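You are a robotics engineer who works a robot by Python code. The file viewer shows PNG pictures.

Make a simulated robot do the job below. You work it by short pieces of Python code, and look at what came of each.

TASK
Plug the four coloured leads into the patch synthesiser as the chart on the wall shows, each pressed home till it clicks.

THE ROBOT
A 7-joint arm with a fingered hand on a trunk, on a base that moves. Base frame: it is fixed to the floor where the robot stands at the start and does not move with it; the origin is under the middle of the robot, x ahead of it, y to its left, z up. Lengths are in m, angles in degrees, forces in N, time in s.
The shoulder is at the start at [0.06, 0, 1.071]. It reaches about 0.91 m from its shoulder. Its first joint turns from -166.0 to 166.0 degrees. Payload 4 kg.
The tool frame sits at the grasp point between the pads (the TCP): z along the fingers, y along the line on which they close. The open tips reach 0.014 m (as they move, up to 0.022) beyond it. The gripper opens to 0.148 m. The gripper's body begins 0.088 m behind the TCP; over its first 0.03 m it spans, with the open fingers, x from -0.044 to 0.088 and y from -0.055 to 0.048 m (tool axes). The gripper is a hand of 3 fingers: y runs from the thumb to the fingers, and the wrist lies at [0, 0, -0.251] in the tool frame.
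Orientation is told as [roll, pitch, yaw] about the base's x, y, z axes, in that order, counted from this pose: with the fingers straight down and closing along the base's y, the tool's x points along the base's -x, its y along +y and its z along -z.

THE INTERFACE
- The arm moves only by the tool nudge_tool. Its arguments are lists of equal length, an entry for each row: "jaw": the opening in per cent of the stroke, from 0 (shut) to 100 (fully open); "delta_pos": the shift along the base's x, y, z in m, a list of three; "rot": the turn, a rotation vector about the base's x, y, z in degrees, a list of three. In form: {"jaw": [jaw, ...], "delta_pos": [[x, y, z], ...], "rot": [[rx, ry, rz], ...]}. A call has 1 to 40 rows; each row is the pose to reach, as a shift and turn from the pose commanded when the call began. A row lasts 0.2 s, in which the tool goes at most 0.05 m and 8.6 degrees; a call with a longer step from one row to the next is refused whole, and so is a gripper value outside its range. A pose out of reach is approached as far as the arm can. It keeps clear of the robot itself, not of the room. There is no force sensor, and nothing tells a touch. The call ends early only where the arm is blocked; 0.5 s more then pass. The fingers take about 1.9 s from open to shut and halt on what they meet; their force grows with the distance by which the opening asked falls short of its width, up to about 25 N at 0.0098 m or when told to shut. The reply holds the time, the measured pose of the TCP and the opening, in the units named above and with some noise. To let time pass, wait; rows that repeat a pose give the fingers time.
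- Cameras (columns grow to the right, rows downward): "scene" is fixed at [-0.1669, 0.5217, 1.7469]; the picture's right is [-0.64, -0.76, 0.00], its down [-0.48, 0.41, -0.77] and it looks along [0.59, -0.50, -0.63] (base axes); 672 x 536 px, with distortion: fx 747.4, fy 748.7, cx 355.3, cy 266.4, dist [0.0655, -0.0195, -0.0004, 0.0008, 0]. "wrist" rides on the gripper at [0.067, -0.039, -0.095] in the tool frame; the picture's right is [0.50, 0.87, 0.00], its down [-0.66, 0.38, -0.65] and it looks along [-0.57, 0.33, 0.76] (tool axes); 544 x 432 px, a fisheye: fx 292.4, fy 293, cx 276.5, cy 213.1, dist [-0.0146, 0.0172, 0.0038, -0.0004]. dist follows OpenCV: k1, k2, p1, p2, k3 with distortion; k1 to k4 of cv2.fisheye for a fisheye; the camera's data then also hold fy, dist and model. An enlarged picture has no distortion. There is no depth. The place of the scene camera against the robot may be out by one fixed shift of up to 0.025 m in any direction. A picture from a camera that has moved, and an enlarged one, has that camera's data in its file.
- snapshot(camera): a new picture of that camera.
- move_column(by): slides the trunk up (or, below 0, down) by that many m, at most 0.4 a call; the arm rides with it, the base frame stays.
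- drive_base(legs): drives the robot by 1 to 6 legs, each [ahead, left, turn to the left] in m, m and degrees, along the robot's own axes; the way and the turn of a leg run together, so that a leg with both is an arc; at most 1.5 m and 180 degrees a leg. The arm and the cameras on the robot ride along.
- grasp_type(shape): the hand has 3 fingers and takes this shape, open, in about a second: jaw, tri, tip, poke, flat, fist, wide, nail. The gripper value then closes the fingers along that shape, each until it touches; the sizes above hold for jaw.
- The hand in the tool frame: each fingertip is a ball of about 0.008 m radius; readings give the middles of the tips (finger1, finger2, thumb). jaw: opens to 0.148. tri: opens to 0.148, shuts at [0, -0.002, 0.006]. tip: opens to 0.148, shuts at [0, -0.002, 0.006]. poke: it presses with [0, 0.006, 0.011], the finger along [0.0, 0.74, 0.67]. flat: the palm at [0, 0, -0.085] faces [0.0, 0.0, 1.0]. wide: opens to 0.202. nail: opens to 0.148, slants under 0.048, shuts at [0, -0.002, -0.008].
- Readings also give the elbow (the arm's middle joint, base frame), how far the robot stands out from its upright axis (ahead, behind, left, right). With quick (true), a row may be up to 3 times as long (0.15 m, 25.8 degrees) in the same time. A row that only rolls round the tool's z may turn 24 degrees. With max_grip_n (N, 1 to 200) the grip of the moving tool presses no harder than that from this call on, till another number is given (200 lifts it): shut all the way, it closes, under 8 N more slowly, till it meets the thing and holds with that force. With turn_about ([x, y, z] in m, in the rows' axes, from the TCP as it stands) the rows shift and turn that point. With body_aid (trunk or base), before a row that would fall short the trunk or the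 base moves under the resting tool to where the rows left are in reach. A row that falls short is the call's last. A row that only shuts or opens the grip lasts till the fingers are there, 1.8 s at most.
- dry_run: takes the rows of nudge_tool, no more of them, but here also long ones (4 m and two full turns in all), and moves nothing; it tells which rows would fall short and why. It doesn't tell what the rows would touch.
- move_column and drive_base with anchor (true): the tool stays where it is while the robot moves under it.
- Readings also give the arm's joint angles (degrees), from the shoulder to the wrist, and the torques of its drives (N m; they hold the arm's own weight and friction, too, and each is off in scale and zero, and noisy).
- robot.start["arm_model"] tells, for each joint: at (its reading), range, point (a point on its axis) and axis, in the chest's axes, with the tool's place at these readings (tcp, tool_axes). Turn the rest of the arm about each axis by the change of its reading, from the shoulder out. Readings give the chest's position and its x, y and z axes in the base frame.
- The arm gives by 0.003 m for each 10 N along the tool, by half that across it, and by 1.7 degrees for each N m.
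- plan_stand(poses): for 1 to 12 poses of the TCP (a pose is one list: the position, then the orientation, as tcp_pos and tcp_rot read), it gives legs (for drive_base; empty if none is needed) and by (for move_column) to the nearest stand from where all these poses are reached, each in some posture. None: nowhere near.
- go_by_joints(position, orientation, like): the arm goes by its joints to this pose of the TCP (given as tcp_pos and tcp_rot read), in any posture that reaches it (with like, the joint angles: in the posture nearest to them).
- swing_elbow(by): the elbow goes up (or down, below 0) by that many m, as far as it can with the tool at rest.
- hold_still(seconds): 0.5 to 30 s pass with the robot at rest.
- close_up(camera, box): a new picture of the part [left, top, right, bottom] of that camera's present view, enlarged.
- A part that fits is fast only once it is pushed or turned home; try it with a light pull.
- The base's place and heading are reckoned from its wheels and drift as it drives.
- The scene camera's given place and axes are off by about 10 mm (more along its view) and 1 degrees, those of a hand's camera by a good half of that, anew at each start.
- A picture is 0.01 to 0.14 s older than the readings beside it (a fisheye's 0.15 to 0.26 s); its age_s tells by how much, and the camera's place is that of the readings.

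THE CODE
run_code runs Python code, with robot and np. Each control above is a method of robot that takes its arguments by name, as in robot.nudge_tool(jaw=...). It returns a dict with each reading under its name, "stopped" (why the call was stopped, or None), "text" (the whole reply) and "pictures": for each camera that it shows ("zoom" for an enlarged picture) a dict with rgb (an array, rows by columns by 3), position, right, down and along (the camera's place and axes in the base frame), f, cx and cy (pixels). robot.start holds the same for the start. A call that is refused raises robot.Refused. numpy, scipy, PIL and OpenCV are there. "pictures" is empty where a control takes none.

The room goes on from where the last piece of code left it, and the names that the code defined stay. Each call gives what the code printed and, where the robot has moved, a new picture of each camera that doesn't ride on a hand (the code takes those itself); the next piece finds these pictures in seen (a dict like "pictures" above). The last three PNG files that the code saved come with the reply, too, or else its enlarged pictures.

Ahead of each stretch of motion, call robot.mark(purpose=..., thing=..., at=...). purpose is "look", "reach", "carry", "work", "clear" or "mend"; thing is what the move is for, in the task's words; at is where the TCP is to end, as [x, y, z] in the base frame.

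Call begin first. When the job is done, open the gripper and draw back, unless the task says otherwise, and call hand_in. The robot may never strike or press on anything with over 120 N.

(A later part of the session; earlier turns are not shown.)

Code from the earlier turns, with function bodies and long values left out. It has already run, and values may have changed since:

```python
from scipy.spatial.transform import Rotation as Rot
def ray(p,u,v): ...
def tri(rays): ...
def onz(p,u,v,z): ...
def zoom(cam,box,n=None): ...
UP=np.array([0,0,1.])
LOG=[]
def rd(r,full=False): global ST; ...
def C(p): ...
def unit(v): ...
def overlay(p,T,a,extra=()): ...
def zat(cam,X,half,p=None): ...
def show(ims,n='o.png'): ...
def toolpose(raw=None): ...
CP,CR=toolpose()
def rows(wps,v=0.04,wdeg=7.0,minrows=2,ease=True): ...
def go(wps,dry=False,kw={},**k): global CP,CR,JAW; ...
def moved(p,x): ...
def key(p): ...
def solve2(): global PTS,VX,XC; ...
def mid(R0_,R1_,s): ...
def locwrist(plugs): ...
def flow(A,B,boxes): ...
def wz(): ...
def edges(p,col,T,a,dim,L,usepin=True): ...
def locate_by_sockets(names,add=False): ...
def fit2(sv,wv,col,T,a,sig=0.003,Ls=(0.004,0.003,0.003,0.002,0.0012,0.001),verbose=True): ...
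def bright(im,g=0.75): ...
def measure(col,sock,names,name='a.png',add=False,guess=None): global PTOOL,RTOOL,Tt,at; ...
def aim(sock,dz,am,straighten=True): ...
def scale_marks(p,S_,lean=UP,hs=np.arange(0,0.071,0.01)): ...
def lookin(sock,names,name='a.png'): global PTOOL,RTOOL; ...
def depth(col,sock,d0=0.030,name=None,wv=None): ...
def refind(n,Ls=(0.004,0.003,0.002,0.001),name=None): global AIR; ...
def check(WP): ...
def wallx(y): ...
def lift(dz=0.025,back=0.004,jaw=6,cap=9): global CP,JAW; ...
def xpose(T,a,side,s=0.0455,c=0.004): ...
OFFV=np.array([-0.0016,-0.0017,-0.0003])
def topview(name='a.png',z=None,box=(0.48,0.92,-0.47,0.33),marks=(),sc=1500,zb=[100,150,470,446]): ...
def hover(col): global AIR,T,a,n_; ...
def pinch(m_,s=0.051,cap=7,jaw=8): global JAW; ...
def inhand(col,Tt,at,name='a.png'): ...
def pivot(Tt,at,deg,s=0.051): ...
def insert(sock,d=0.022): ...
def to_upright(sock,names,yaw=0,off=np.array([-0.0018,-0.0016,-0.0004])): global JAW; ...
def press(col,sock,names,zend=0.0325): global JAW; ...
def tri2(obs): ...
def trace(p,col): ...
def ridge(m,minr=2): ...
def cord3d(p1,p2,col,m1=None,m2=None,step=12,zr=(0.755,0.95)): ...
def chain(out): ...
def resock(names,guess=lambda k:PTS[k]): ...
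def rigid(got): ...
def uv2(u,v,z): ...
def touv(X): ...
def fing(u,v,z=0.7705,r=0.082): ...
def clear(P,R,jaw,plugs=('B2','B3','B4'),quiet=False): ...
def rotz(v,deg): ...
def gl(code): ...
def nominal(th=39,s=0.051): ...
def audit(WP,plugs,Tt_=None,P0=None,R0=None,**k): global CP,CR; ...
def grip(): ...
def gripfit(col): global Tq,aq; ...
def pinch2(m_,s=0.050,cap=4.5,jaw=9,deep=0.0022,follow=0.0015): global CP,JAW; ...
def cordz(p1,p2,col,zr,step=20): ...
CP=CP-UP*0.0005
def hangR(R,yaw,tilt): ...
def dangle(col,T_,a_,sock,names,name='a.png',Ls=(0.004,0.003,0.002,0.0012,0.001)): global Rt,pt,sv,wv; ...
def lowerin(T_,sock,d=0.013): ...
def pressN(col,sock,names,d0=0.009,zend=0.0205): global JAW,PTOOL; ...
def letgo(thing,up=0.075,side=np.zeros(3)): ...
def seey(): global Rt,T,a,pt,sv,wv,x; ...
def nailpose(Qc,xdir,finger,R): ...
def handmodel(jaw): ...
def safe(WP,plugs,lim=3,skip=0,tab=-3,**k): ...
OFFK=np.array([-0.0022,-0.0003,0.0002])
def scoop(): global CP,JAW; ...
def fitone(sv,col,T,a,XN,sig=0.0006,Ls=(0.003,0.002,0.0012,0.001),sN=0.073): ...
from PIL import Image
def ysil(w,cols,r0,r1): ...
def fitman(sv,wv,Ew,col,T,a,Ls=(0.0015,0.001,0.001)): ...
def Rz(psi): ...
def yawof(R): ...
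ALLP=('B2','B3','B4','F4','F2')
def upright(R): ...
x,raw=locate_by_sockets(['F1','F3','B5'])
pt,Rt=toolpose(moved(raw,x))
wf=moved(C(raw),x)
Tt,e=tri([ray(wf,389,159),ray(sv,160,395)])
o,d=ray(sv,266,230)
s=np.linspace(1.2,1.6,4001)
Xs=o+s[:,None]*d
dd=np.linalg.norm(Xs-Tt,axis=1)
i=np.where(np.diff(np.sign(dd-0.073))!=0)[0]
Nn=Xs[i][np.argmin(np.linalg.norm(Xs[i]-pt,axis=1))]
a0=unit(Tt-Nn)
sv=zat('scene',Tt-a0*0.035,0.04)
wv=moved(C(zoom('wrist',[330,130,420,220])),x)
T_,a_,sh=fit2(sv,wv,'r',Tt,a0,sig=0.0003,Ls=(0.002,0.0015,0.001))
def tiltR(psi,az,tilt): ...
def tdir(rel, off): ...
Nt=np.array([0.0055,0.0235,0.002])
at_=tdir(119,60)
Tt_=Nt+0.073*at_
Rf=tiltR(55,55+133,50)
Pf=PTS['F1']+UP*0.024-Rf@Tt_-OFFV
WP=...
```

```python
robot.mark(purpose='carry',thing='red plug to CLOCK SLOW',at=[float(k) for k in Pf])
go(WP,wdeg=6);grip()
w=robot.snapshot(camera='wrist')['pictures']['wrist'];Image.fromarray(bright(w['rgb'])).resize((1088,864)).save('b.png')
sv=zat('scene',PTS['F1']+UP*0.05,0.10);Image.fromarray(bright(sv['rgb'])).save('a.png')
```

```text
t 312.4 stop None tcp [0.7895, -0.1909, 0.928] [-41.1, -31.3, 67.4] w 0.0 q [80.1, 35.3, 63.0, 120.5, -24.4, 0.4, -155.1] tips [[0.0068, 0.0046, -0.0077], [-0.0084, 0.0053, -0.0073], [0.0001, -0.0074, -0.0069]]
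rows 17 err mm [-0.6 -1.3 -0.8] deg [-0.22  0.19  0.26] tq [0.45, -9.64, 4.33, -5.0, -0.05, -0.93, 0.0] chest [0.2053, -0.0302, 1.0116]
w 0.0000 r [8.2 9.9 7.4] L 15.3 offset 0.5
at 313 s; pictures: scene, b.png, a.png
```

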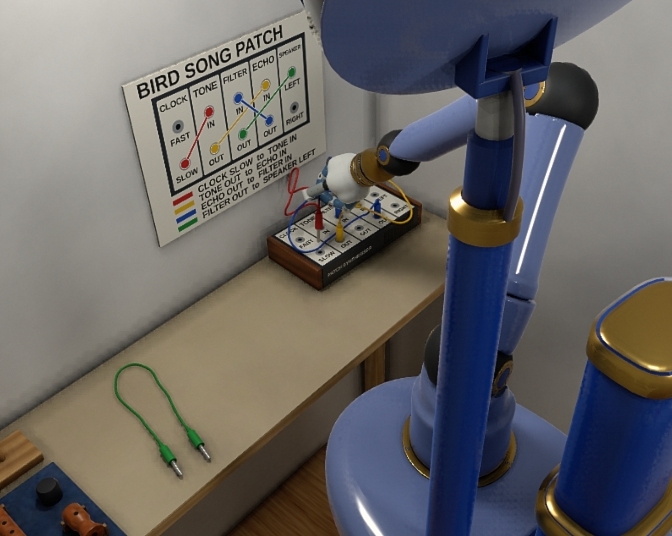

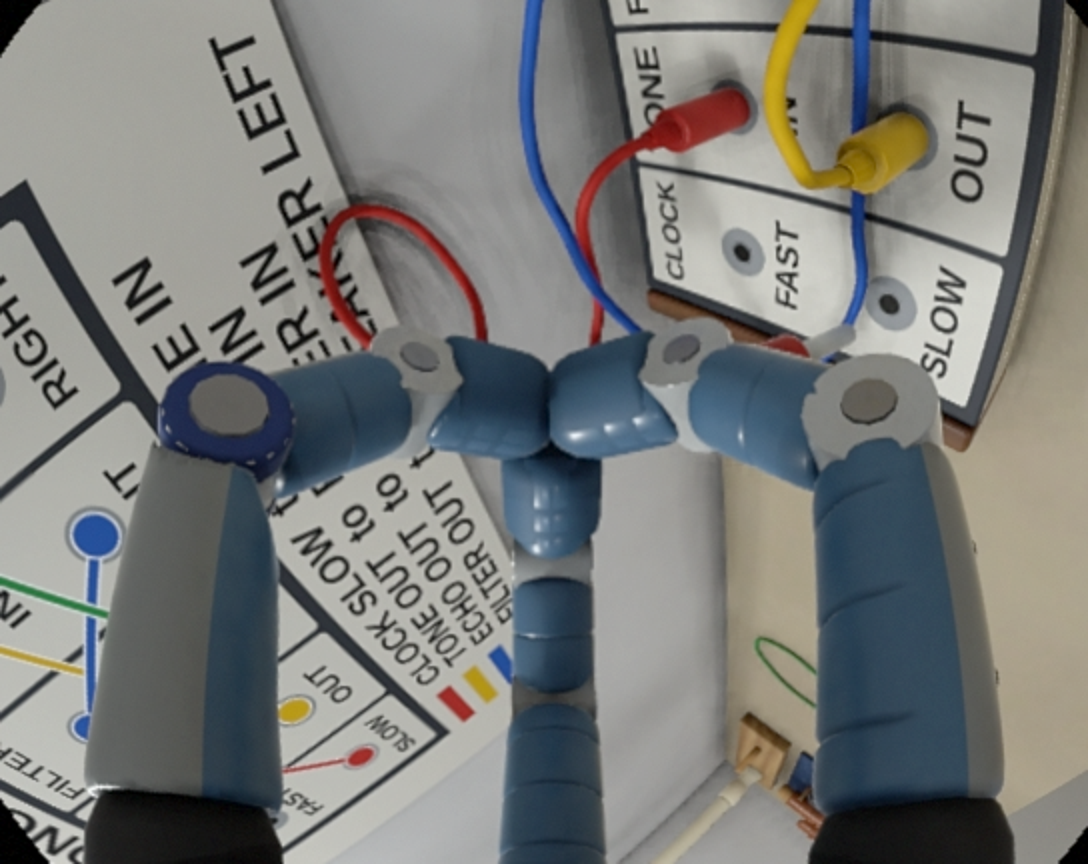

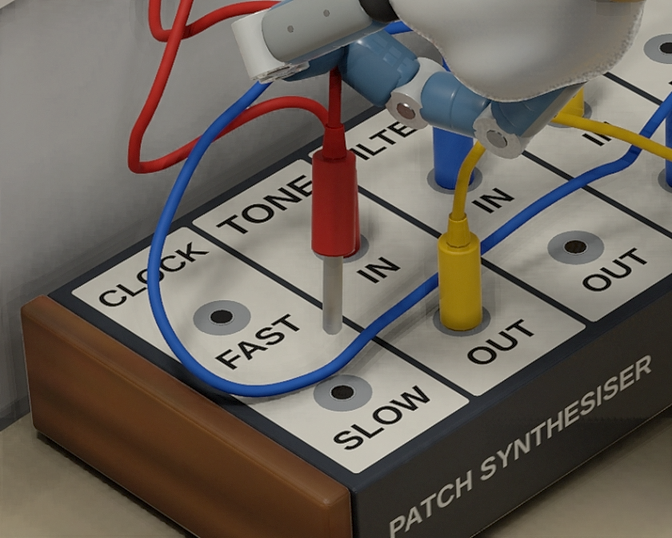

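```python
x,raw=locate_by_sockets(['F1','B1']);pt,Rt=toolpose(moved(raw,x));wf=moved(C(raw),x)
Tt,e=tri([ray(wf,427,166),ray(sv,331,333)]);print(Tt-PTS['F1'],e)
o,d=ray(sv,335,127);s=np.linspace(1.2,1.6,4001);Xs=o+s[:,None]*d;dd=np.linalg.norm(Xs-Tt,axis=1);i=np.where(np.diff(np.sign(dd-0.073))!=0)[0];print(Xs[i],pt+Rt@Nt)
Nn=Xs[i][np.argmin(np.linalg.norm(Xs[i]-pt-Rt@Nt,axis=1))];a0=unit(Tt-Nn)
sv=zat('scene',Tt-a0*0.02,0.04);wv=moved(C(zoom('wrist',[375,110,465,200])),x)
T_,a_,sh=fit2(sv,wv,'r',Tt,a0,sig=0.0003,Ls=(0.0015,0.001,0.001))
print('tip-sock',(T_-PTS['F1'])*1e3,'az',np.degrees(np.arctan2(a_[1],a_[0])),'from vertical',np.degrees(np.arccos(-a_[2])))
show([bright(overlay(wv,T_,a_,[PTS['F1']])),bright(overlay(sv,T_,a_,[PTS['F1']]))],'a.png')
wb=moved(C(zoom('wrist',[340,0,520,180])),x)
for uv,c in cord3d(wb,sv,'b',zr=(0.815,0.87),step=25): print(uv,[touv(k).round(4) for k in c])
```

```text
sockets [('F1', 0.89), ('B1', 1.0)] shift [ 0.3 -0.6  0.7] [-0.   -0.08 -0.04] res mm 0.02
[0.0032 0.0002 0.0221] [np.float64(0.0006955686466914382), np.float64(0.0006955686466913251)]
[[ 0.7731 -0.1785  0.91  ]
 [ 0.8133 -0.208   0.875 ]] [ 0.7766 -0.1812  0.9111]
r T [ 0.7652 -0.1669  0.8389] a [-0.1401  0.1851 -0.9727] shift [0.1 0.1 0.1] n [[25, 20, 26, 11], [2, 5, 19, 7]] med 0.29
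tip-sock [ 3.2946  0.4609 22.6651] az 127.11956976226082 from vertical 13.42362557735734
(276, 0) [array([-0.0033, -0.107 ,  0.8457])]
(266, 23) [array([-0.003 , -0.1047,  0.8464])]
(256, 46) [array([-0.0011, -0.1024,  0.8438])]
(71, 54) []
(247, 70) [array([-0.0001, -0.0996,  0.8432])]
(57, 75) []
(31, 86) [array([ 0.0604, -0.1086,  0.8279])]
(0, 88) []
(239, 94) [array([ 0.0007, -0.0965,  0.8423])]
(0, 113) []
(231, 118) [array([ 0.0018, -0.0933,  0.841 ])]
(224, 142) [array([ 0.0026, -0.0899,  0.84  ])]
(218, 167) [array([ 0.0033, -0.0858,  0.8389])]
(212, 192) [array([ 0.0043, -0.0815,  0.837 ])]
(206, 217) [array([ 0.0052, -0.0768,  0.8354])]
(200, 242) [array([ 0.0061, -0.0716,  0.8339])]
(194, 267) []
(188, 292) []
(173, 374) [array([ 0.01  , -0.0365,  0.8256])]
(168, 399) [array([ 0.011 , -0.0275,  0.8231])]
(168, 424) [array([ 0.0092, -0.0194,  0.8236])]
(166, 449) [array([ 0.0105, -0.0073,  0.8182])]
(159, 474) [array([0.0114, 0.0035, 0.818 ])]
at 313 s; pictures: a.png
```

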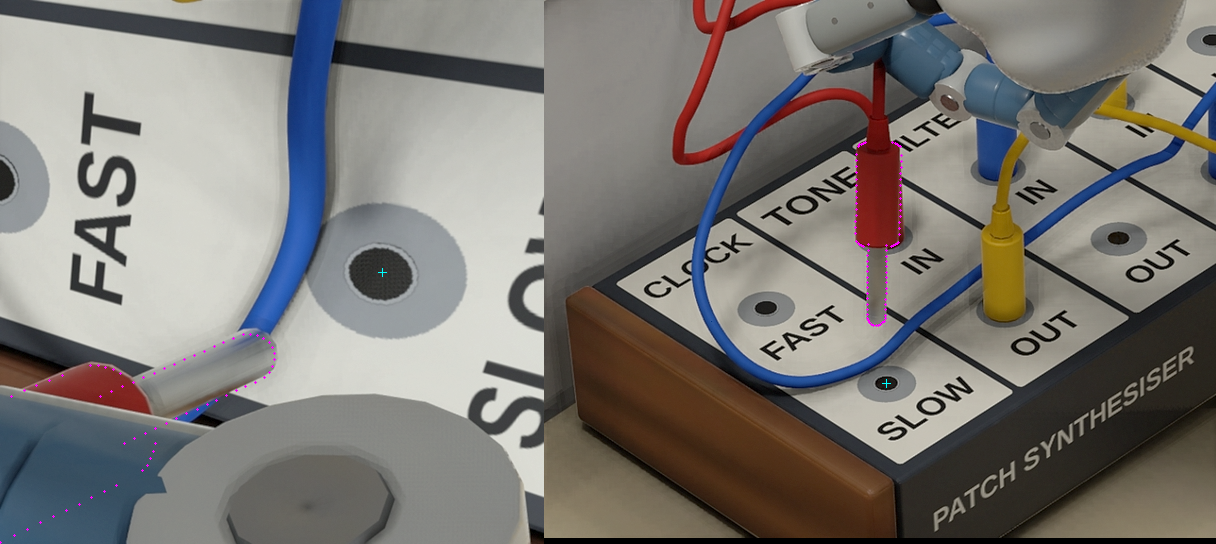

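```python
off=T_-PTS['F1'];P0=CP.copy();P_=CP-np.array([off[0],off[1],0])
WP=[(P_-UP*0.009,CR,1,0.004),(P_-UP*(off[2]-0.003),CR,1,0.004)]
if safe(WP,ALLP):
    robot.mark(purpose='carry',thing='red plug to CLOCK SLOW',at=[float(k) for k in WP[-1][0]])
    go(WP)
    x,raw=locate_by_sockets(['B1']);pt,Rt=toolpose(moved(raw,x));Tp=T_+CP-P0
    sv=zat('scene',Tp-a_*0.02,0.04);wv=moved(C(zoom('wrist',[375,110,465,200])),x)
    T_,a_,sh=fit2(sv,wv,'r',Tp,a_,sig=0.0003,Ls=(0.0015,0.001,0.001))
    print('tip-sock',(T_-PTS['F1'])*1e3,'az',np.degrees(np.arctan2(a_[1],a_[0])),'from vertical',np.degrees(np.arccos(-a_[2])))
    show([bright(overlay(wv,T_,a_,[PTS['F1']])),bright(overlay(sv,T_,a_,[PTS['F1']]))],'a.png')
```

```text
7 rows {'synth': (63, 'f11', 6), 'wall': (89, 'th0', 0), 'table': (120, 'f11', 6), 'B2': (60, 'f10', 6), 'B3': (88, 'f10', 5), 'B4': (127, 'th0', 6), 'F4': (108, 'cam', 6), 'F2': (27, 'f11', 6)} every row is in reach OK
t 314.4 stop None tcp [0.7851, -0.1911, 0.9086] [-40.9, -31.2, 67.1] w 0.0 q [77.9, 36.3, 59.5, 121.9, -25.3, -2.8, -155.3] tips [[0.0068, 0.0046, -0.0077], [-0.0084, 0.0053, -0.0073], [0.0001, -0.0074, -0.0069]]
rows 7 err mm [-0.4 -1.6 -1.7] deg [-0.24  0.24  0.23] tq [-0.31, -10.19, 3.95, -4.44, -0.08, -0.9, -0.01] chest [0.2053, -0.0302, 1.0115]
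sockets [('B1', 1.0)] shift [0.5 0.8 1. ] [ 0.1  -0.08  0.02] res mm 0.01
r T [ 0.7617 -0.1672  0.8192] a [-0.1453  0.1658 -0.9754] shift [0.2 0.1 0.2] n [[28, 14, 19, 7], [2, 5, 17, 8]] med 0.34
tip-sock [-0.1593  0.0997  2.9477] az 131.2234519641769 from vertical 12.737640490660027
at 315 s; pictures: scene, a.png
```

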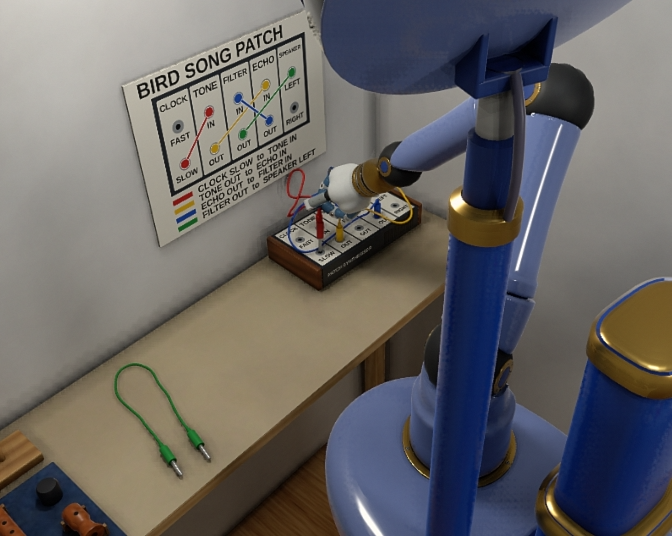

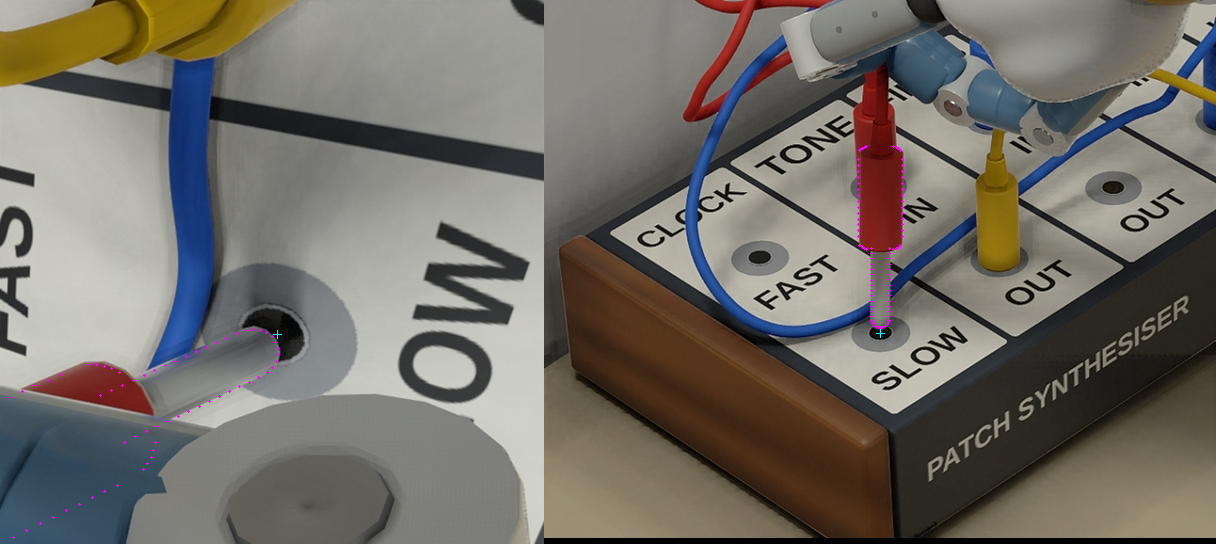

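```python
def standup(T_,a_,sock,k=0.85,dz=0.011):
    off=T_-PTS[sock];dl=unit(a_*[1,1,0]);L=0.097*np.hypot(a_[0],a_[1])*k;rise=0.097*(1+a_[2])
    P_=CP-np.array([off[0],off[1],0])+dl*0.0002
    return [(P_-UP*(off[2]+0.001),CR,1,0.0025),(P_-UP*(off[2]+0.004)+dl*L*0.12,CR,1,0.0025),(P_-UP*(off[2]+0.0075-rise*0.5)+dl*L*0.62,CR,1,0.004),(P_-UP*(off[2]+dz-rise*0.5)+dl*L,CR,1,0.004)]
WP=standup(T_,a_,'F1',k=0.9,dz=0.012)
if safe(WP,ALLP):
    robot.mark(purpose='carry',thing='red plug into CLOCK SLOW',at=[float(k) for k in WP[-1][0]])
    go(WP)
    x,raw=locate_by_sockets(['B1']);pt,Rt=toolpose(moved(raw,x))
    wv=moved(C(zoom('wrist',[340,110,450,220])),x);sv=zat('scene',PTS['F1']+UP*0.02,0.015)
    T_,a_,sh=fit2(sv,wv,'r',PTS['F1']-UP*0.009,-UP,sig=0.0003,Ls=(0.003,0.002,0.001))
    print('tip-sock',(T_-PTS['F1'])*1e3,np.degrees(a_[:2]))
    show([bright(overlay(sv,T_,a_,[PTS['F1']])),bright(overlay(wv,T_,a_,[PTS['F1']]))],'a.png')
```

```text
9 rows {'synth': (50, 'f11', 8), 'wall': (91, 'th0', 0), 'table': (106, 'f11', 8), 'B2': (57, 'f10', 2), 'B3': (84, 'th0', 2), 'B4': (124, 'th0', 2), 'F4': (105, 'cam', 2), 'F2': (22, 'f10', 2)} every row is in reach OK
t 316.7 stop None tcp [0.7738, -0.177, 0.8953] [-41.1, -31.3, 67.2] w 0.0 q [75.6, 34.3, 56.1, 125.9, -28.6, -7.7, -150.7] tips [[0.0067, 0.0034, -0.0087], [-0.0084, 0.0053, -0.0073], [0.0001, -0.0074, -0.0069]]
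rows 9 err mm [-0.2 -2.6  0.8] deg [-0.17  0.18  0.18] tq [0.09, -9.03, 3.0, -2.67, -0.14, -0.21, -0.02] chest [0.2043, -0.0307, 1.0134]
sockets [('B1', 1.0)] shift [-0.1  0.3  0.2] [ 0.03 -0.01  0.02] res mm 0.0
r T [ 0.7629 -0.1682  0.8076] a [ 0.0699 -0.0781 -0.9945] shift [0.2 0.1 0.1] n [[26, 20, 18, 10], [4, 7, 16, 8]] med 0.59
tip-sock [ 1.0088 -0.8855 -8.6419] [ 4.0047 -4.474 ]
at 317 s; pictures: scene, a.png
```

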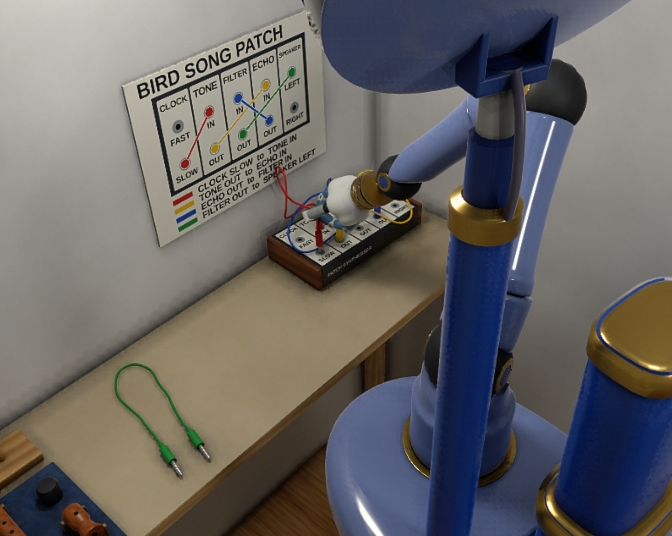

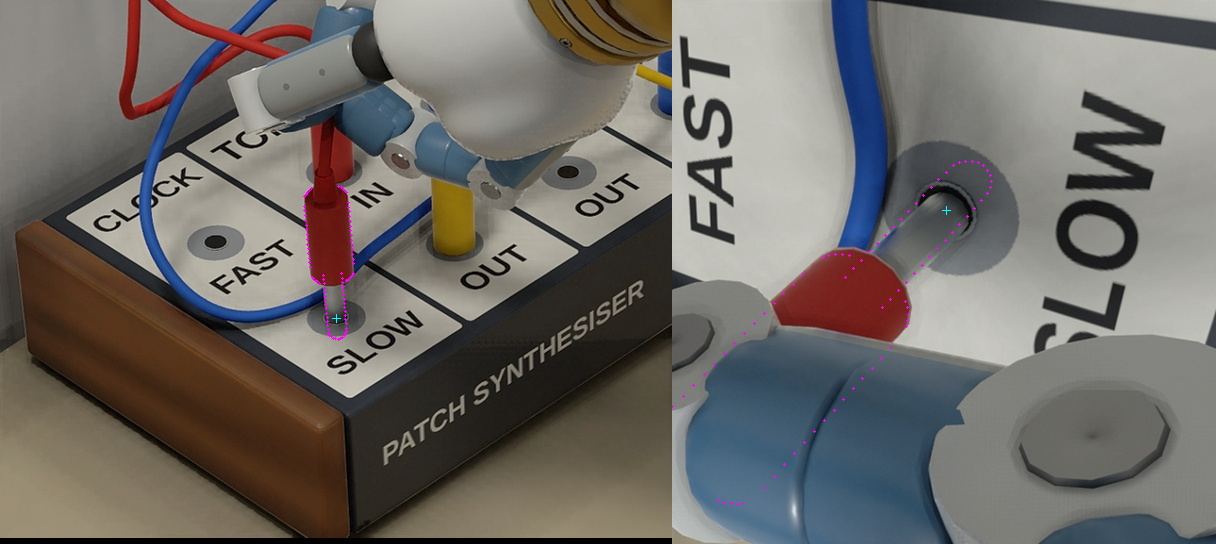

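```python
Ru=Rz(52);Pe=PTS['F1']+UP*0.090-OFFV
WP=[(CP+UP*0.001+np.array([0.002,-0.002,0]),CR,18,0.004),(CP+UP*0.016,CR,20,0.008),((CP+Pe)/2*[1,1,0]+UP*(CP[2]+0.022),mid(CR,Ru,0.5),20),(Pe,Ru,20)]
if safe(WP,ALLP):
    robot.mark(purpose='reach',thing='red plug in CLOCK SLOW, to press it home',at=[float(k) for k in Pe])
    go(WP)
    x,raw=locate_by_sockets(['F1','B1','F3']);pt,Rt=toolpose(moved(raw,x));print(pt-PTS['F1'])
    Image.fromarray(bright(raw['rgb'])).resize((1088,864)).save('b.png')
    sv=zat('scene',PTS['F1']+UP*0.045,0.10);Image.fromarray(bright(sv['rgb'])).save('a.png')
```

```text
11 rows {'synth': (47, 'f11', 1), 'wall': (73, 'th1', 10), 'table': (104, 'f11', 1), 'B2': (56, 'th0', 10), 'B3': (88, 'th0', 1), 'B4': (130, 'th0', 1), 'F4': (110, 'cam', 0), 'F2': (24, 'f10', 1)} every row is in reach OK
t 319.4 stop None tcp [0.7624, -0.1651, 0.9068] [0.1, 0.1, 52.6] w 0.0289 q [46.0, 40.9, 48.0, 85.1, -31.5, 68.3, -135.8] tips [[0.0202, 0.0116, -0.0085], [-0.0196, 0.0124, -0.0078], [-0.0002, -0.0233, -0.0079]]
rows 11 err mm [-0.5 -1.6  0.6] deg [-0.07  0.08  0.59] tq [0.12, -14.3, 3.2, -5.16, -0.06, 0.02, 0.06] chest [0.205, -0.0298, 1.0099]
sockets [('F1', 0.64), ('B1', 1.0)] shift [-0.7  0.8  0.3] [0.08 0.06 0.04] res mm 0.0
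[0.0003 0.0011 0.0912]
at 319 s; pictures: scene, b.png, a.png
```

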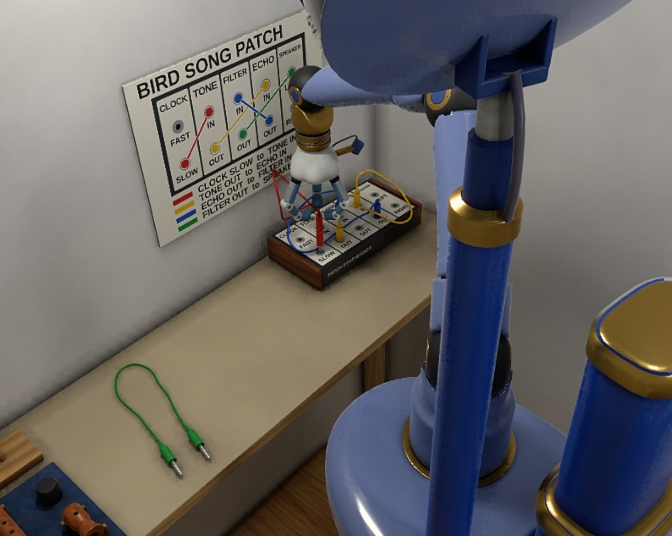

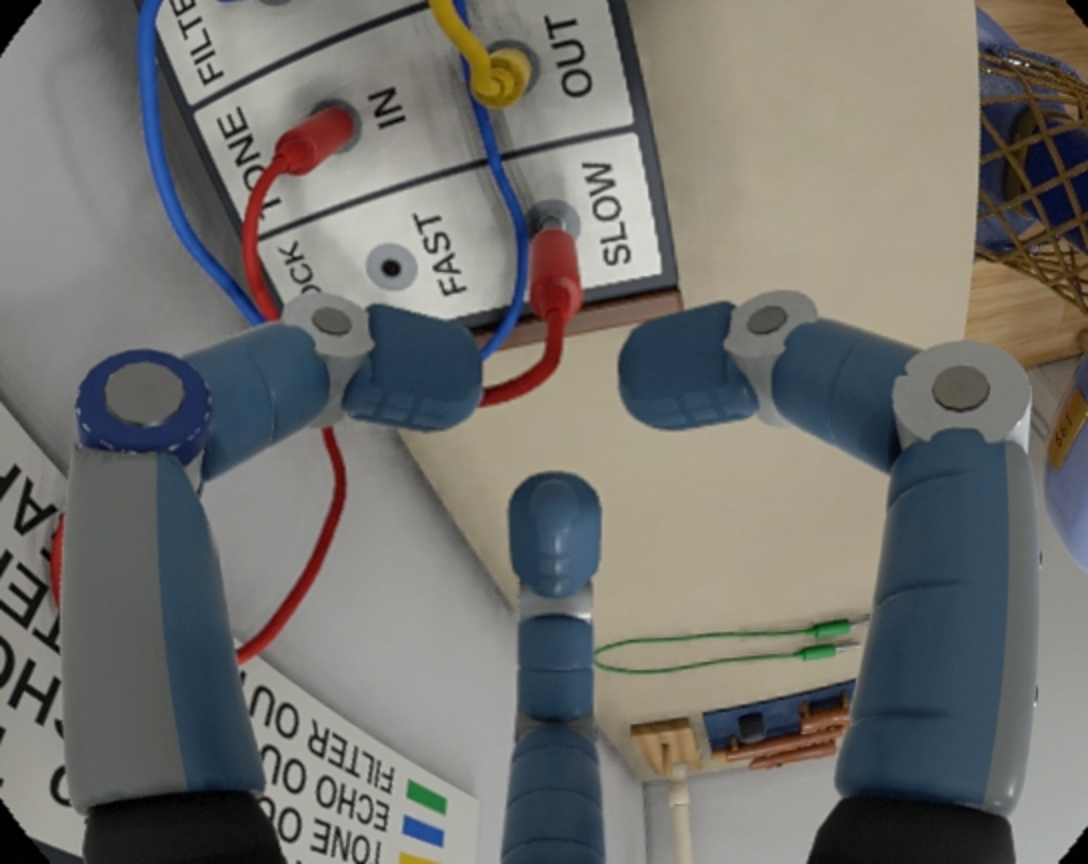

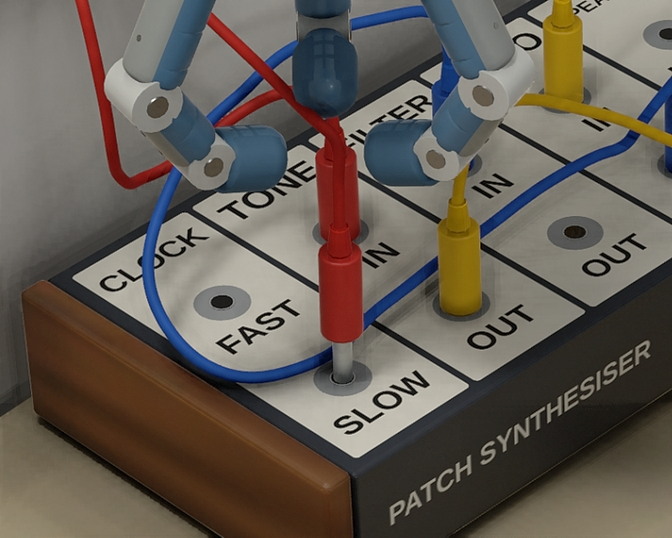

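```python
wv=moved(C(zoom('wrist',[230,80,330,180])),x);sv=zat('scene',PTS['F1']+UP*0.02,0.015)
T_,a_,sh=fit2(sv,wv,'r',PTS['F1']-UP*0.009,-UP,sig=0.0003,Ls=(0.003,0.002,0.001))
print('tip-sock',(T_-PTS['F1'])*1e3,np.degrees(a_[:2]))
if -0.013<(T_-PTS['F1'])[2]<-0.006 and a_[2]<-0.99:
    d=pressN('r','F1',['B1','F3'])
```

```text
r T [ 0.7634 -0.168   0.8065] a [ 0.047  -0.001  -0.9989] shift [-0.3 -0.3 -0.1] n [[25, 18, 16, 8], [15, 15, 9, 10]] med 0.52
tip-sock [ 1.4753 -0.6585 -9.7525] [ 2.6954 -0.0582]
t 321.9 stop None tcp [0.7617, -0.1676, 0.8667] [0.0, 0.1, 52.6] w 0.0074 q [45.2, 43.7, 45.8, 87.8, -33.8, 63.1, -134.3] tips [[0.0079, 0.0043, -0.0102], [-0.0075, 0.0046, -0.0105], [0.0, -0.0103, -0.0101]]
rows 6 err mm [-0.6 -1.4  0.9] deg [-0.06  0.07  0.6 ] tq [0.07, -14.67, 3.61, -5.5, -0.03, 0.01, 0.02] chest [0.2049, -0.0299, 1.0099]
w 0.0074 r [ 9.   8.8 10.3] L 16.7 offset 0.6
t 323.8 stop None tcp [0.763, -0.1664, 0.8434] [0.1, -0.2, 52.8] w 0.009 q [44.6, 45.7, 44.6, 88.7, -35.0, 60.4, -133.7] tips [[0.0083, 0.0058, -0.0099], [-0.0095, 0.0048, -0.0099], [0.0002, -0.0105, -0.01]]
rows 7 err mm [-0.5 -2.5  7.1] deg [ 0.12 -0.09  0.67] tq [-0.56, -6.94, 1.04, -0.46, 0.19, -0.46, 0.0] chest [0.2044, -0.0305, 1.011]
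w 0.0090 r [10.1 10.6 10.5] L 18.1 offset 0.4
dtq [-0.63  7.73 -2.57  5.04  0.22 -0.47 -0.02]
tool-socket [ 0.0008 -0.0019  0.0267] true-cmd [-0.0005 -0.0025  0.0071]
F1 depth mm 29.46 lo 10 -0.01 hi 0 None
at 324 s; pictures: scene, a.png, b.png
```

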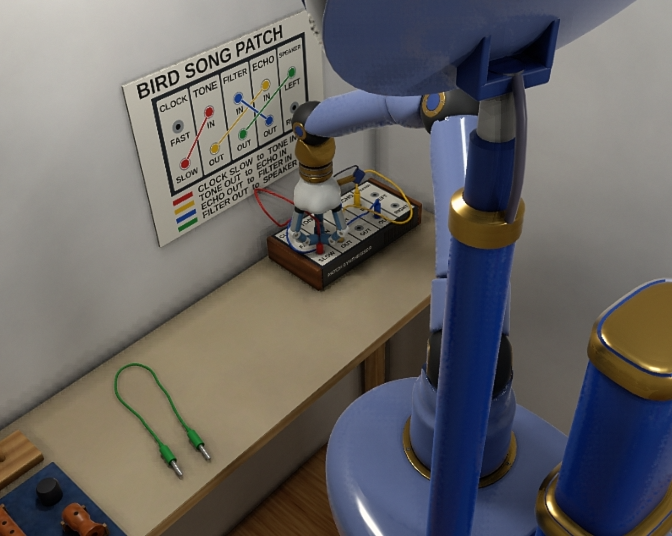

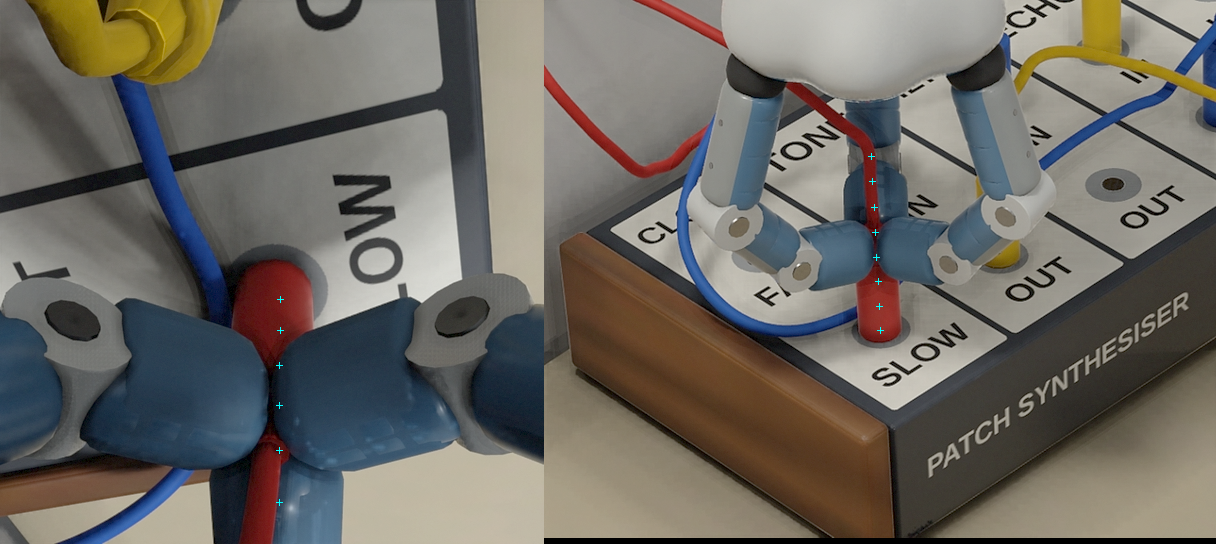

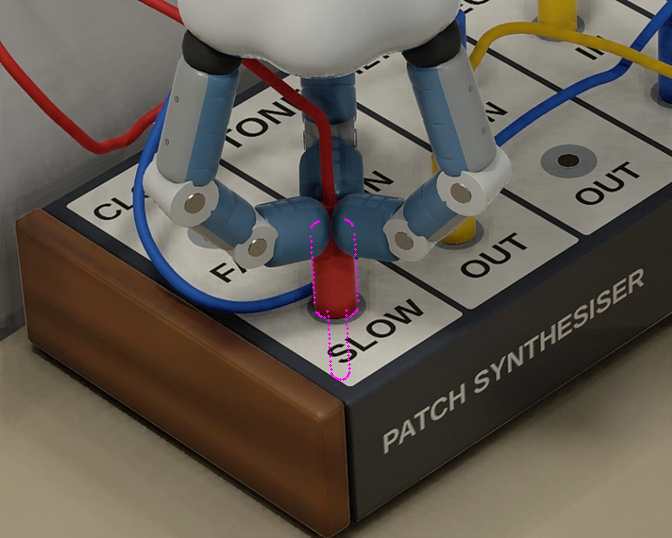

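```python
print([ (np.round(r['elbow'],3).tolist()) for p,R,r in LOG[-8:]])
print(robot.start['arm_model'])
topview('a.png',box=(0.48,0.84,0.12,0.42),sc=2600,zb=[70,330,270,490],z=0.766)
AIR=False
sv=zat('scene',np.array([0.59,0.25,0.768]),0.08);Image.fromarray(bright(sv['rgb'])).save('b.png')
```

```text
[[0.546, -0.047, 1.205], [0.448, -0.077, 1.293], [0.331, -0.231, 1.277], [0.34, -0.233, 1.27], [0.344, -0.223, 1.28], [0.451, -0.184, 1.246], [0.459, -0.188, 1.237], [0.468, -0.197, 1.228]]
{'at': [1.47, -10.9, -41.56, 123.81, -7.98, 64.6, -129.06], 'range': [[-164.0, 164.0], [-84.0, 118.0], [-147.0, 147.0], [2.0, 147.0], [-164.0, 164.0], [-115.0, 115.0], [-172.0, 172.0]], 'point': [[0.06, 0.0, -0.1617], [0.06, 0.0, 0.0002], [0.0409, 0.0005, 0.0994], [0.0226, -0.0233, 0.3359], [0.104, -0.0959, 0.3242], [0.2583, -0.2211, 0.2298], [0.2583, -0.2211, 0.1598]], 'axis': [[0.0, 0.0, -1.0], [0.0256, 0.9997, 0.0], [-0.189, 0.0048, 0.982], [0.6704, 0.7313, 0.1254], [0.7013, -0.5693, -0.4289], [0.6303, 0.7764, 0.0], [0.0, 0.0, -1.0]], 'slides': [False, False, False, False, False, False, False], 'tcp': [0.2583, -0.2211, -0.0208], 'tool_axes': [[-1.0, 0.0001, 0.0], [0.0001, 1.0, 0.0], [0.0, 0.0, -1.0]]}
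at 324 s; pictures: a.png, b.png
```

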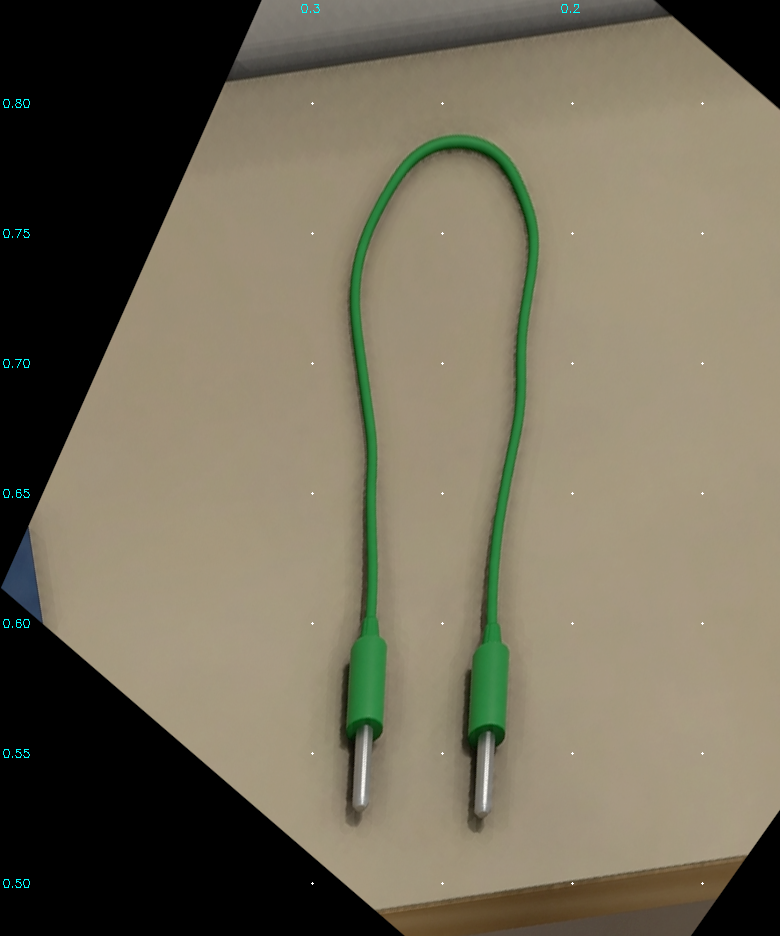

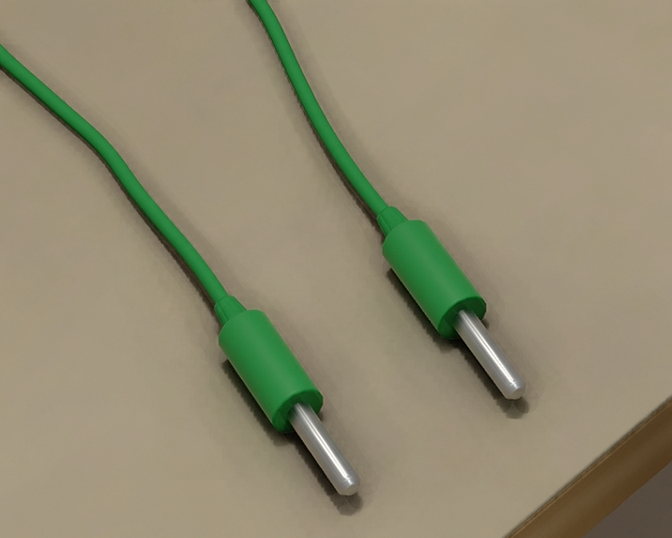

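```python
sg=zat('scene',np.array([0.63,0.23,0.766]),0.04);A=ridge(trace(sg,'g'));Xg=np.array([onz(sg,u,v,0.766) for u,v in A])
m=(Xg[:,0]>0.615)&(Xg[:,0]<0.65)&(Xg[:,1]<0.25);pf=np.polyfit(Xg[m,0],Xg[m,1],1);print(pf,m.sum())
Qc=np.array([0.632,np.polyval(pf,0.632),0.766]);xd=unit([pf[0],-1,0]);print(Qc,xd)
Pn_,Rn_=nailpose(Qc,xd,'th',CR);Pg=Pn_-OFFK
WP=[(CP+UP*0.009,CR,10,0.004),(CP+UP*0.016,CR,20,0.006),(CP+UP*0.055+np.array([-0.004,-0.002,0]),CR,20,0.028),(np.array([0.705,-0.165,0.925]),Rz(48),20,0.035),(np.array([0.645,0.05,0.90]),Rz(20),16,0.045),(Pg+UP*0.04+np.array([0,-0.008,0]),Rn_,14,0.045),(Pg+UP*0.009,Rn_,14,0.018)]
if safe(WP,ALLP,tab=-9):
    robot.mark(purpose='reach',thing='green plug (by its cord)',at=[float(k) for k in Pg])
    go(WP)
    pt,Rt=toolpose();print(pt-Pn_)
    wv=C(zoom('wrist',[190,60,400,270]));sv=zat('scene',Qc+UP*0.01,0.04)
    show([bright(wv['rgb']),bright(sv['rgb'])],'a.png')
    for c_,s_ in [('r','F1'),('y','F2')]: depth(c_,s_)
```

```text
[-0.1219  0.306 ] 86
[0.632 0.229 0.766] [-0.121  -0.9926  0.    ]
turn -59.0
23 rows {'synth': (20, 'f10', 0), 'wall': (73, 'th1', 4), 'table': (11, 'f11', 22), 'B2': (11, 'th1', 0), 'B3': (56, 'th1', 0), 'B4': (108, 'th1', 0), 'F4': (92, 'cam', 0), 'F2': (22, 'th1', 0)} every row is in reach OK
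t 328.8 stop None tcp [0.6342, 0.2311, 0.7686] [0.4, 0.0, -6.2] w 0.0211 q [-10.8, 41.3, 31.9, 107.0, -31.9, 40.7, -22.7] tips [[0.0156, 0.0089, -0.0087], [-0.0157, 0.0089, -0.0088], [-0.0008, -0.0186, -0.008]]
rows 23 err mm [-0.6 -0.5 -0.1] deg [0.25 0.04 0.64] tq [-0.28, -13.34, 2.24, -4.58, -0.01, -0.03, 0.06] chest [0.2061, -0.0303, 1.0108]
[ 0.0016 -0.0002  0.0087]
F1 depth mm 29.36 lo 10 -0.03 hi 10 -0.41
F2 depth mm 29.21 lo 8 -0.03 hi 0 None
at 329 s; pictures: scene, a.png
```

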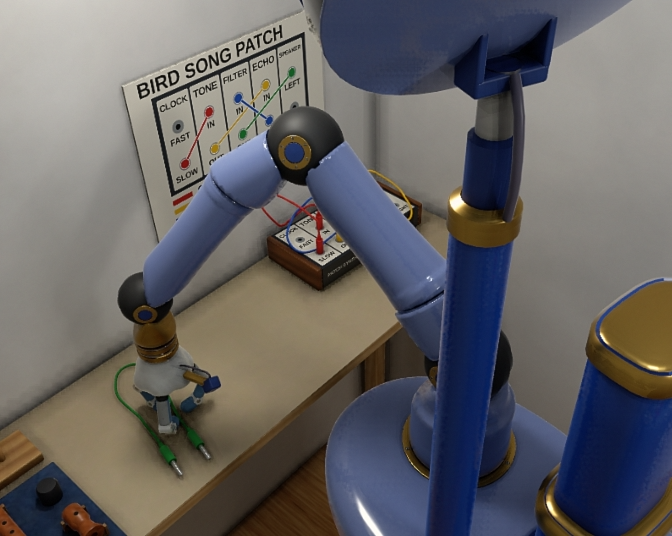

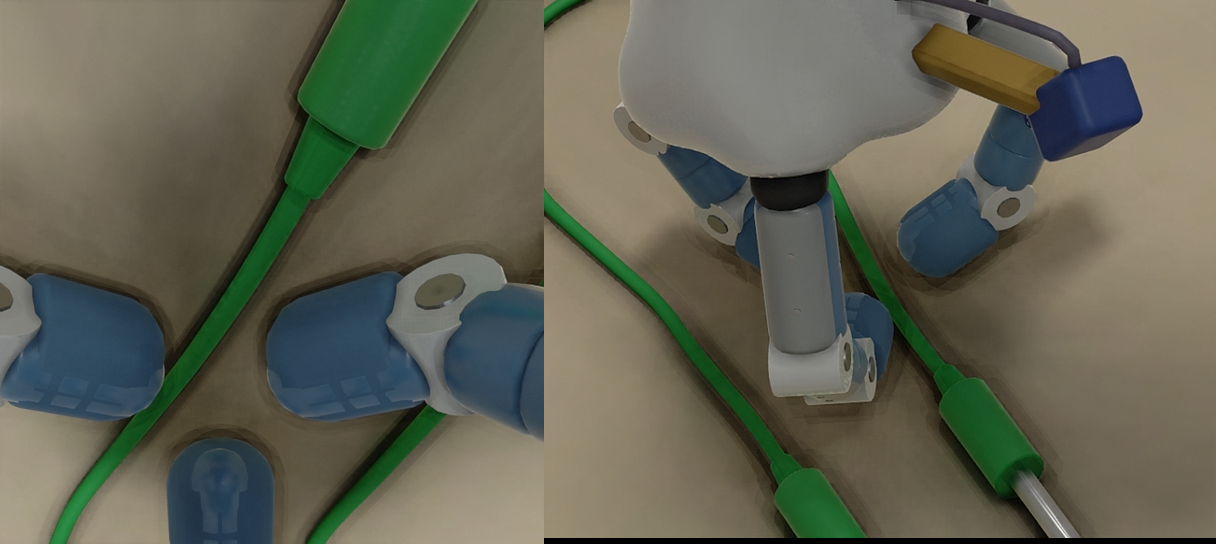

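```python
A=ridge(trace(wv,'g'));Xg=np.array([onz(wv,u,v,0.7655) for u,v in A]);rel=(Xg-pt);al=rel@rotz(xd,90);la=rel@xd
m=(abs(al)<0.012)&(abs(la)<0.015);print('lateral',np.median(la[m]),m.sum())
for uv,c in cord3d(wv,sv,'g',zr=(0.758,0.775),step=30)[:14]: print(uv,c)
e=np.median(la[m])-0.004
if abs(e)<0.004:
    robot.mark(purpose='reach',thing='green plug (by its cord)',at=[float(k) for k in Pg])
    go([(Pg-UP*0.0012+xd*e-np.array([0.001,0,0]),CR,14)],v=0.004);scoop()
    robot.mark(purpose='carry',thing='green plug to FILTER OUT',at=[float(k) for k in CP+UP*0.02])
    go([(CP+UP*0.004,CR,1,0.002),(CP+UP*0.02,CR,1,0.006)],ease=False);grip()
    wv=C(zoom('wrist',[190,60,400,270]));sv=zat('scene',Qc+UP*0.01,0.04)
    show([bright(wv['rgb']),bright(sv['rgb'])],'a.png')
```

```text
lateral 0.0044134977204407 99
(404, 0) [array([0.5719, 0.2324, 0.7669])]
(434, 0) [array([0.5702, 0.2339, 0.7727])]
(393, 29) [array([0.575 , 0.2325, 0.7677])]
(378, 55) [array([0.5782, 0.2323, 0.7681])]
(362, 81) [array([0.5817, 0.2321, 0.7678])]
(330, 93) [array([0.5857, 0.2304, 0.762 ])]
(362, 111) [array([0.5842, 0.2328, 0.7718])]
(336, 126) [array([0.5881, 0.2317, 0.7679])]
(321, 152) [array([0.592 , 0.2316, 0.7677])]
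(295, 178) [array([0.5976, 0.2305, 0.7652])]
(289, 208) [array([0.6014, 0.2313, 0.7672])]
(274, 234) [array([0.6062, 0.2311, 0.7667])]
(259, 260) [array([0.6113, 0.2309, 0.7662])]
(543, 283) [array([0.5979, 0.2775, 0.7643])]
t 329.7 stop None tcp [0.6325, 0.2321, 0.7588] [0.4, -0.1, -6.2] w 0.0216 q [-11.6, 42.3, 31.0, 107.2, -32.7, 39.4, -22.0] tips [[0.0156, 0.0089, -0.0087], [-0.0157, 0.0089, -0.0088], [-0.0008, -0.0186, -0.008]]
rows 3 err mm [-1.2 -0.2  1.4] deg [ 0.34 -0.01  0.66] tq [-0.39, -12.83, 2.53, -3.25, 0.14, 0.05, 0.1] chest [0.206, -0.0303, 1.0109]
t 330.6 stop None tcp [0.6324, 0.2326, 0.7592] [0.3, 0.0, -6.4] w 0.0047 q [-11.6, 42.2, 31.0, 107.2, -32.6, 39.4, -22.0] tips [[0.0086, 0.0066, -0.0082], [-0.0092, 0.0053, -0.0085], [0.0, -0.0109, -0.0073]]
w 0.0047 r [10.8 10.6 10.9] L 18.7 offset -0.1
t 332.2 stop None tcp [0.6331, 0.2324, 0.7774] [0.2, 0.0, -6.2] w 0.0001 q [-9.8, 40.6, 33.5, 107.2, -32.2, 41.8, -22.3] tips [[0.0083, 0.005, -0.0064], [-0.0065, 0.0053, -0.0066], [-0.0002, -0.0079, -0.007]]
rows 5 err mm [-1.5 -0.  -0.3] deg [0.29 0.02 0.74] tq [0.32, -13.19, 2.63, -4.49, 0.08, 0.12, -0.01] chest [0.2061, -0.0304, 1.0117]
w 0.0001 r [9.7 8.4 7.9] L 14.6 offset -1.5
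at 332 s; pictures: scene, a.png
```

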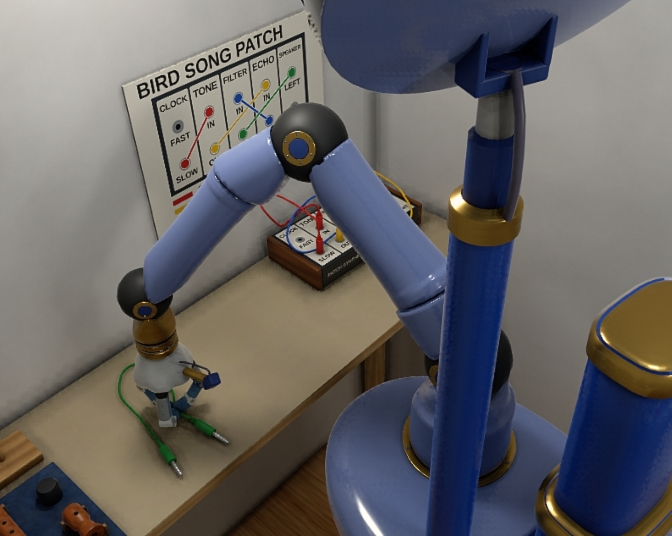

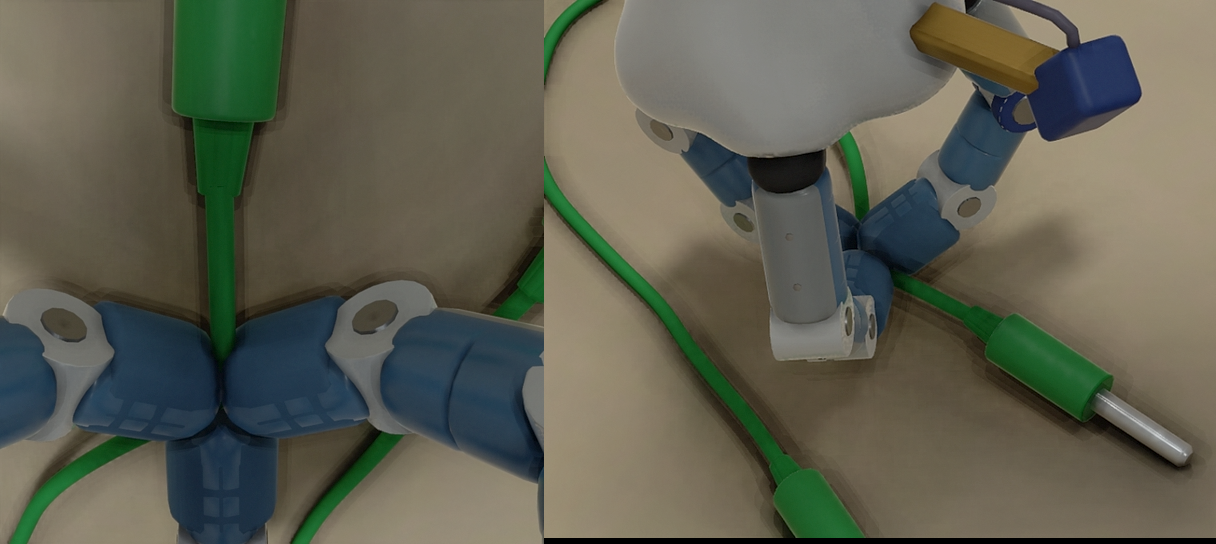

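```python
Rf=tiltR(-14,196,12);Pf=np.array([0.828,-0.262,0.985])
WP=[(CP+np.array([0.004,-0.004,0.03]),CR,1,0.012),(np.array([0.655,0.17,0.91]),Rz(-8),1,0.025),(np.array([0.70,-0.06,0.98]),tiltR(-12,198,6),1,0.03),(np.array([0.775,-0.235,0.995]),Rf,1,0.025),(Pf+np.array([-0.012,0,0]),Rf,1,0.015)]
if safe(WP,ALLP+('F1',),tab=-9):
    robot.mark(purpose='carry',thing='green plug to FILTER OUT',at=[float(k) for k in WP[-1][0]])
    go(WP);grip();print(ST['elbow'])
    w=robot.snapshot(camera='wrist')['pictures']['wrist'];Image.fromarray(bright(w['rgb'])).resize((1088,864)).save('b.png')
    sv=zat('scene',PTS['F3']+UP*0.07,0.13);Image.fromarray(bright(sv['rgb'])).save('a.png')
```

```text
27 rows {'synth': (167, 'th0', 26), 'wall': (31, 'f21', 26), 'table': (24, 'f11', 0), 'B2': (128, 'f10', 26), 'B3': (123, 'th0', 26), 'B4': (128, 'th0', 26), 'F4': (129, 'th0', 26), 'F2': (125, 'f10', 26), 'F1': (132, 'th0', 18)} every row is in reach OK
t 338.0 stop None tcp [0.8154, -0.2622, 0.9852] [6.2, -10.3, -13.8] w 0.0001 q [42.6, 40.3, 30.5, 63.4, -12.6, 70.9, -93.7] tips [[0.0073, 0.0047, -0.0067], [-0.0065, 0.0053, -0.0066], [0.0, -0.0073, -0.0076]]
rows 27 err mm [-0.1 -0.9  0.3] deg [0.04 0.11 0.7 ] tq [0.65, -16.83, 2.15, -6.21, 0.12, -0.21, 0.04] chest [0.2059, -0.0303, 1.0105]
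w 0.0001 r [8.7 8.4 7.3] L 14.2 offset -0.8
[0.454, -0.1794, 1.2473]
at 338 s; pictures: scene, b.png, a.png
```

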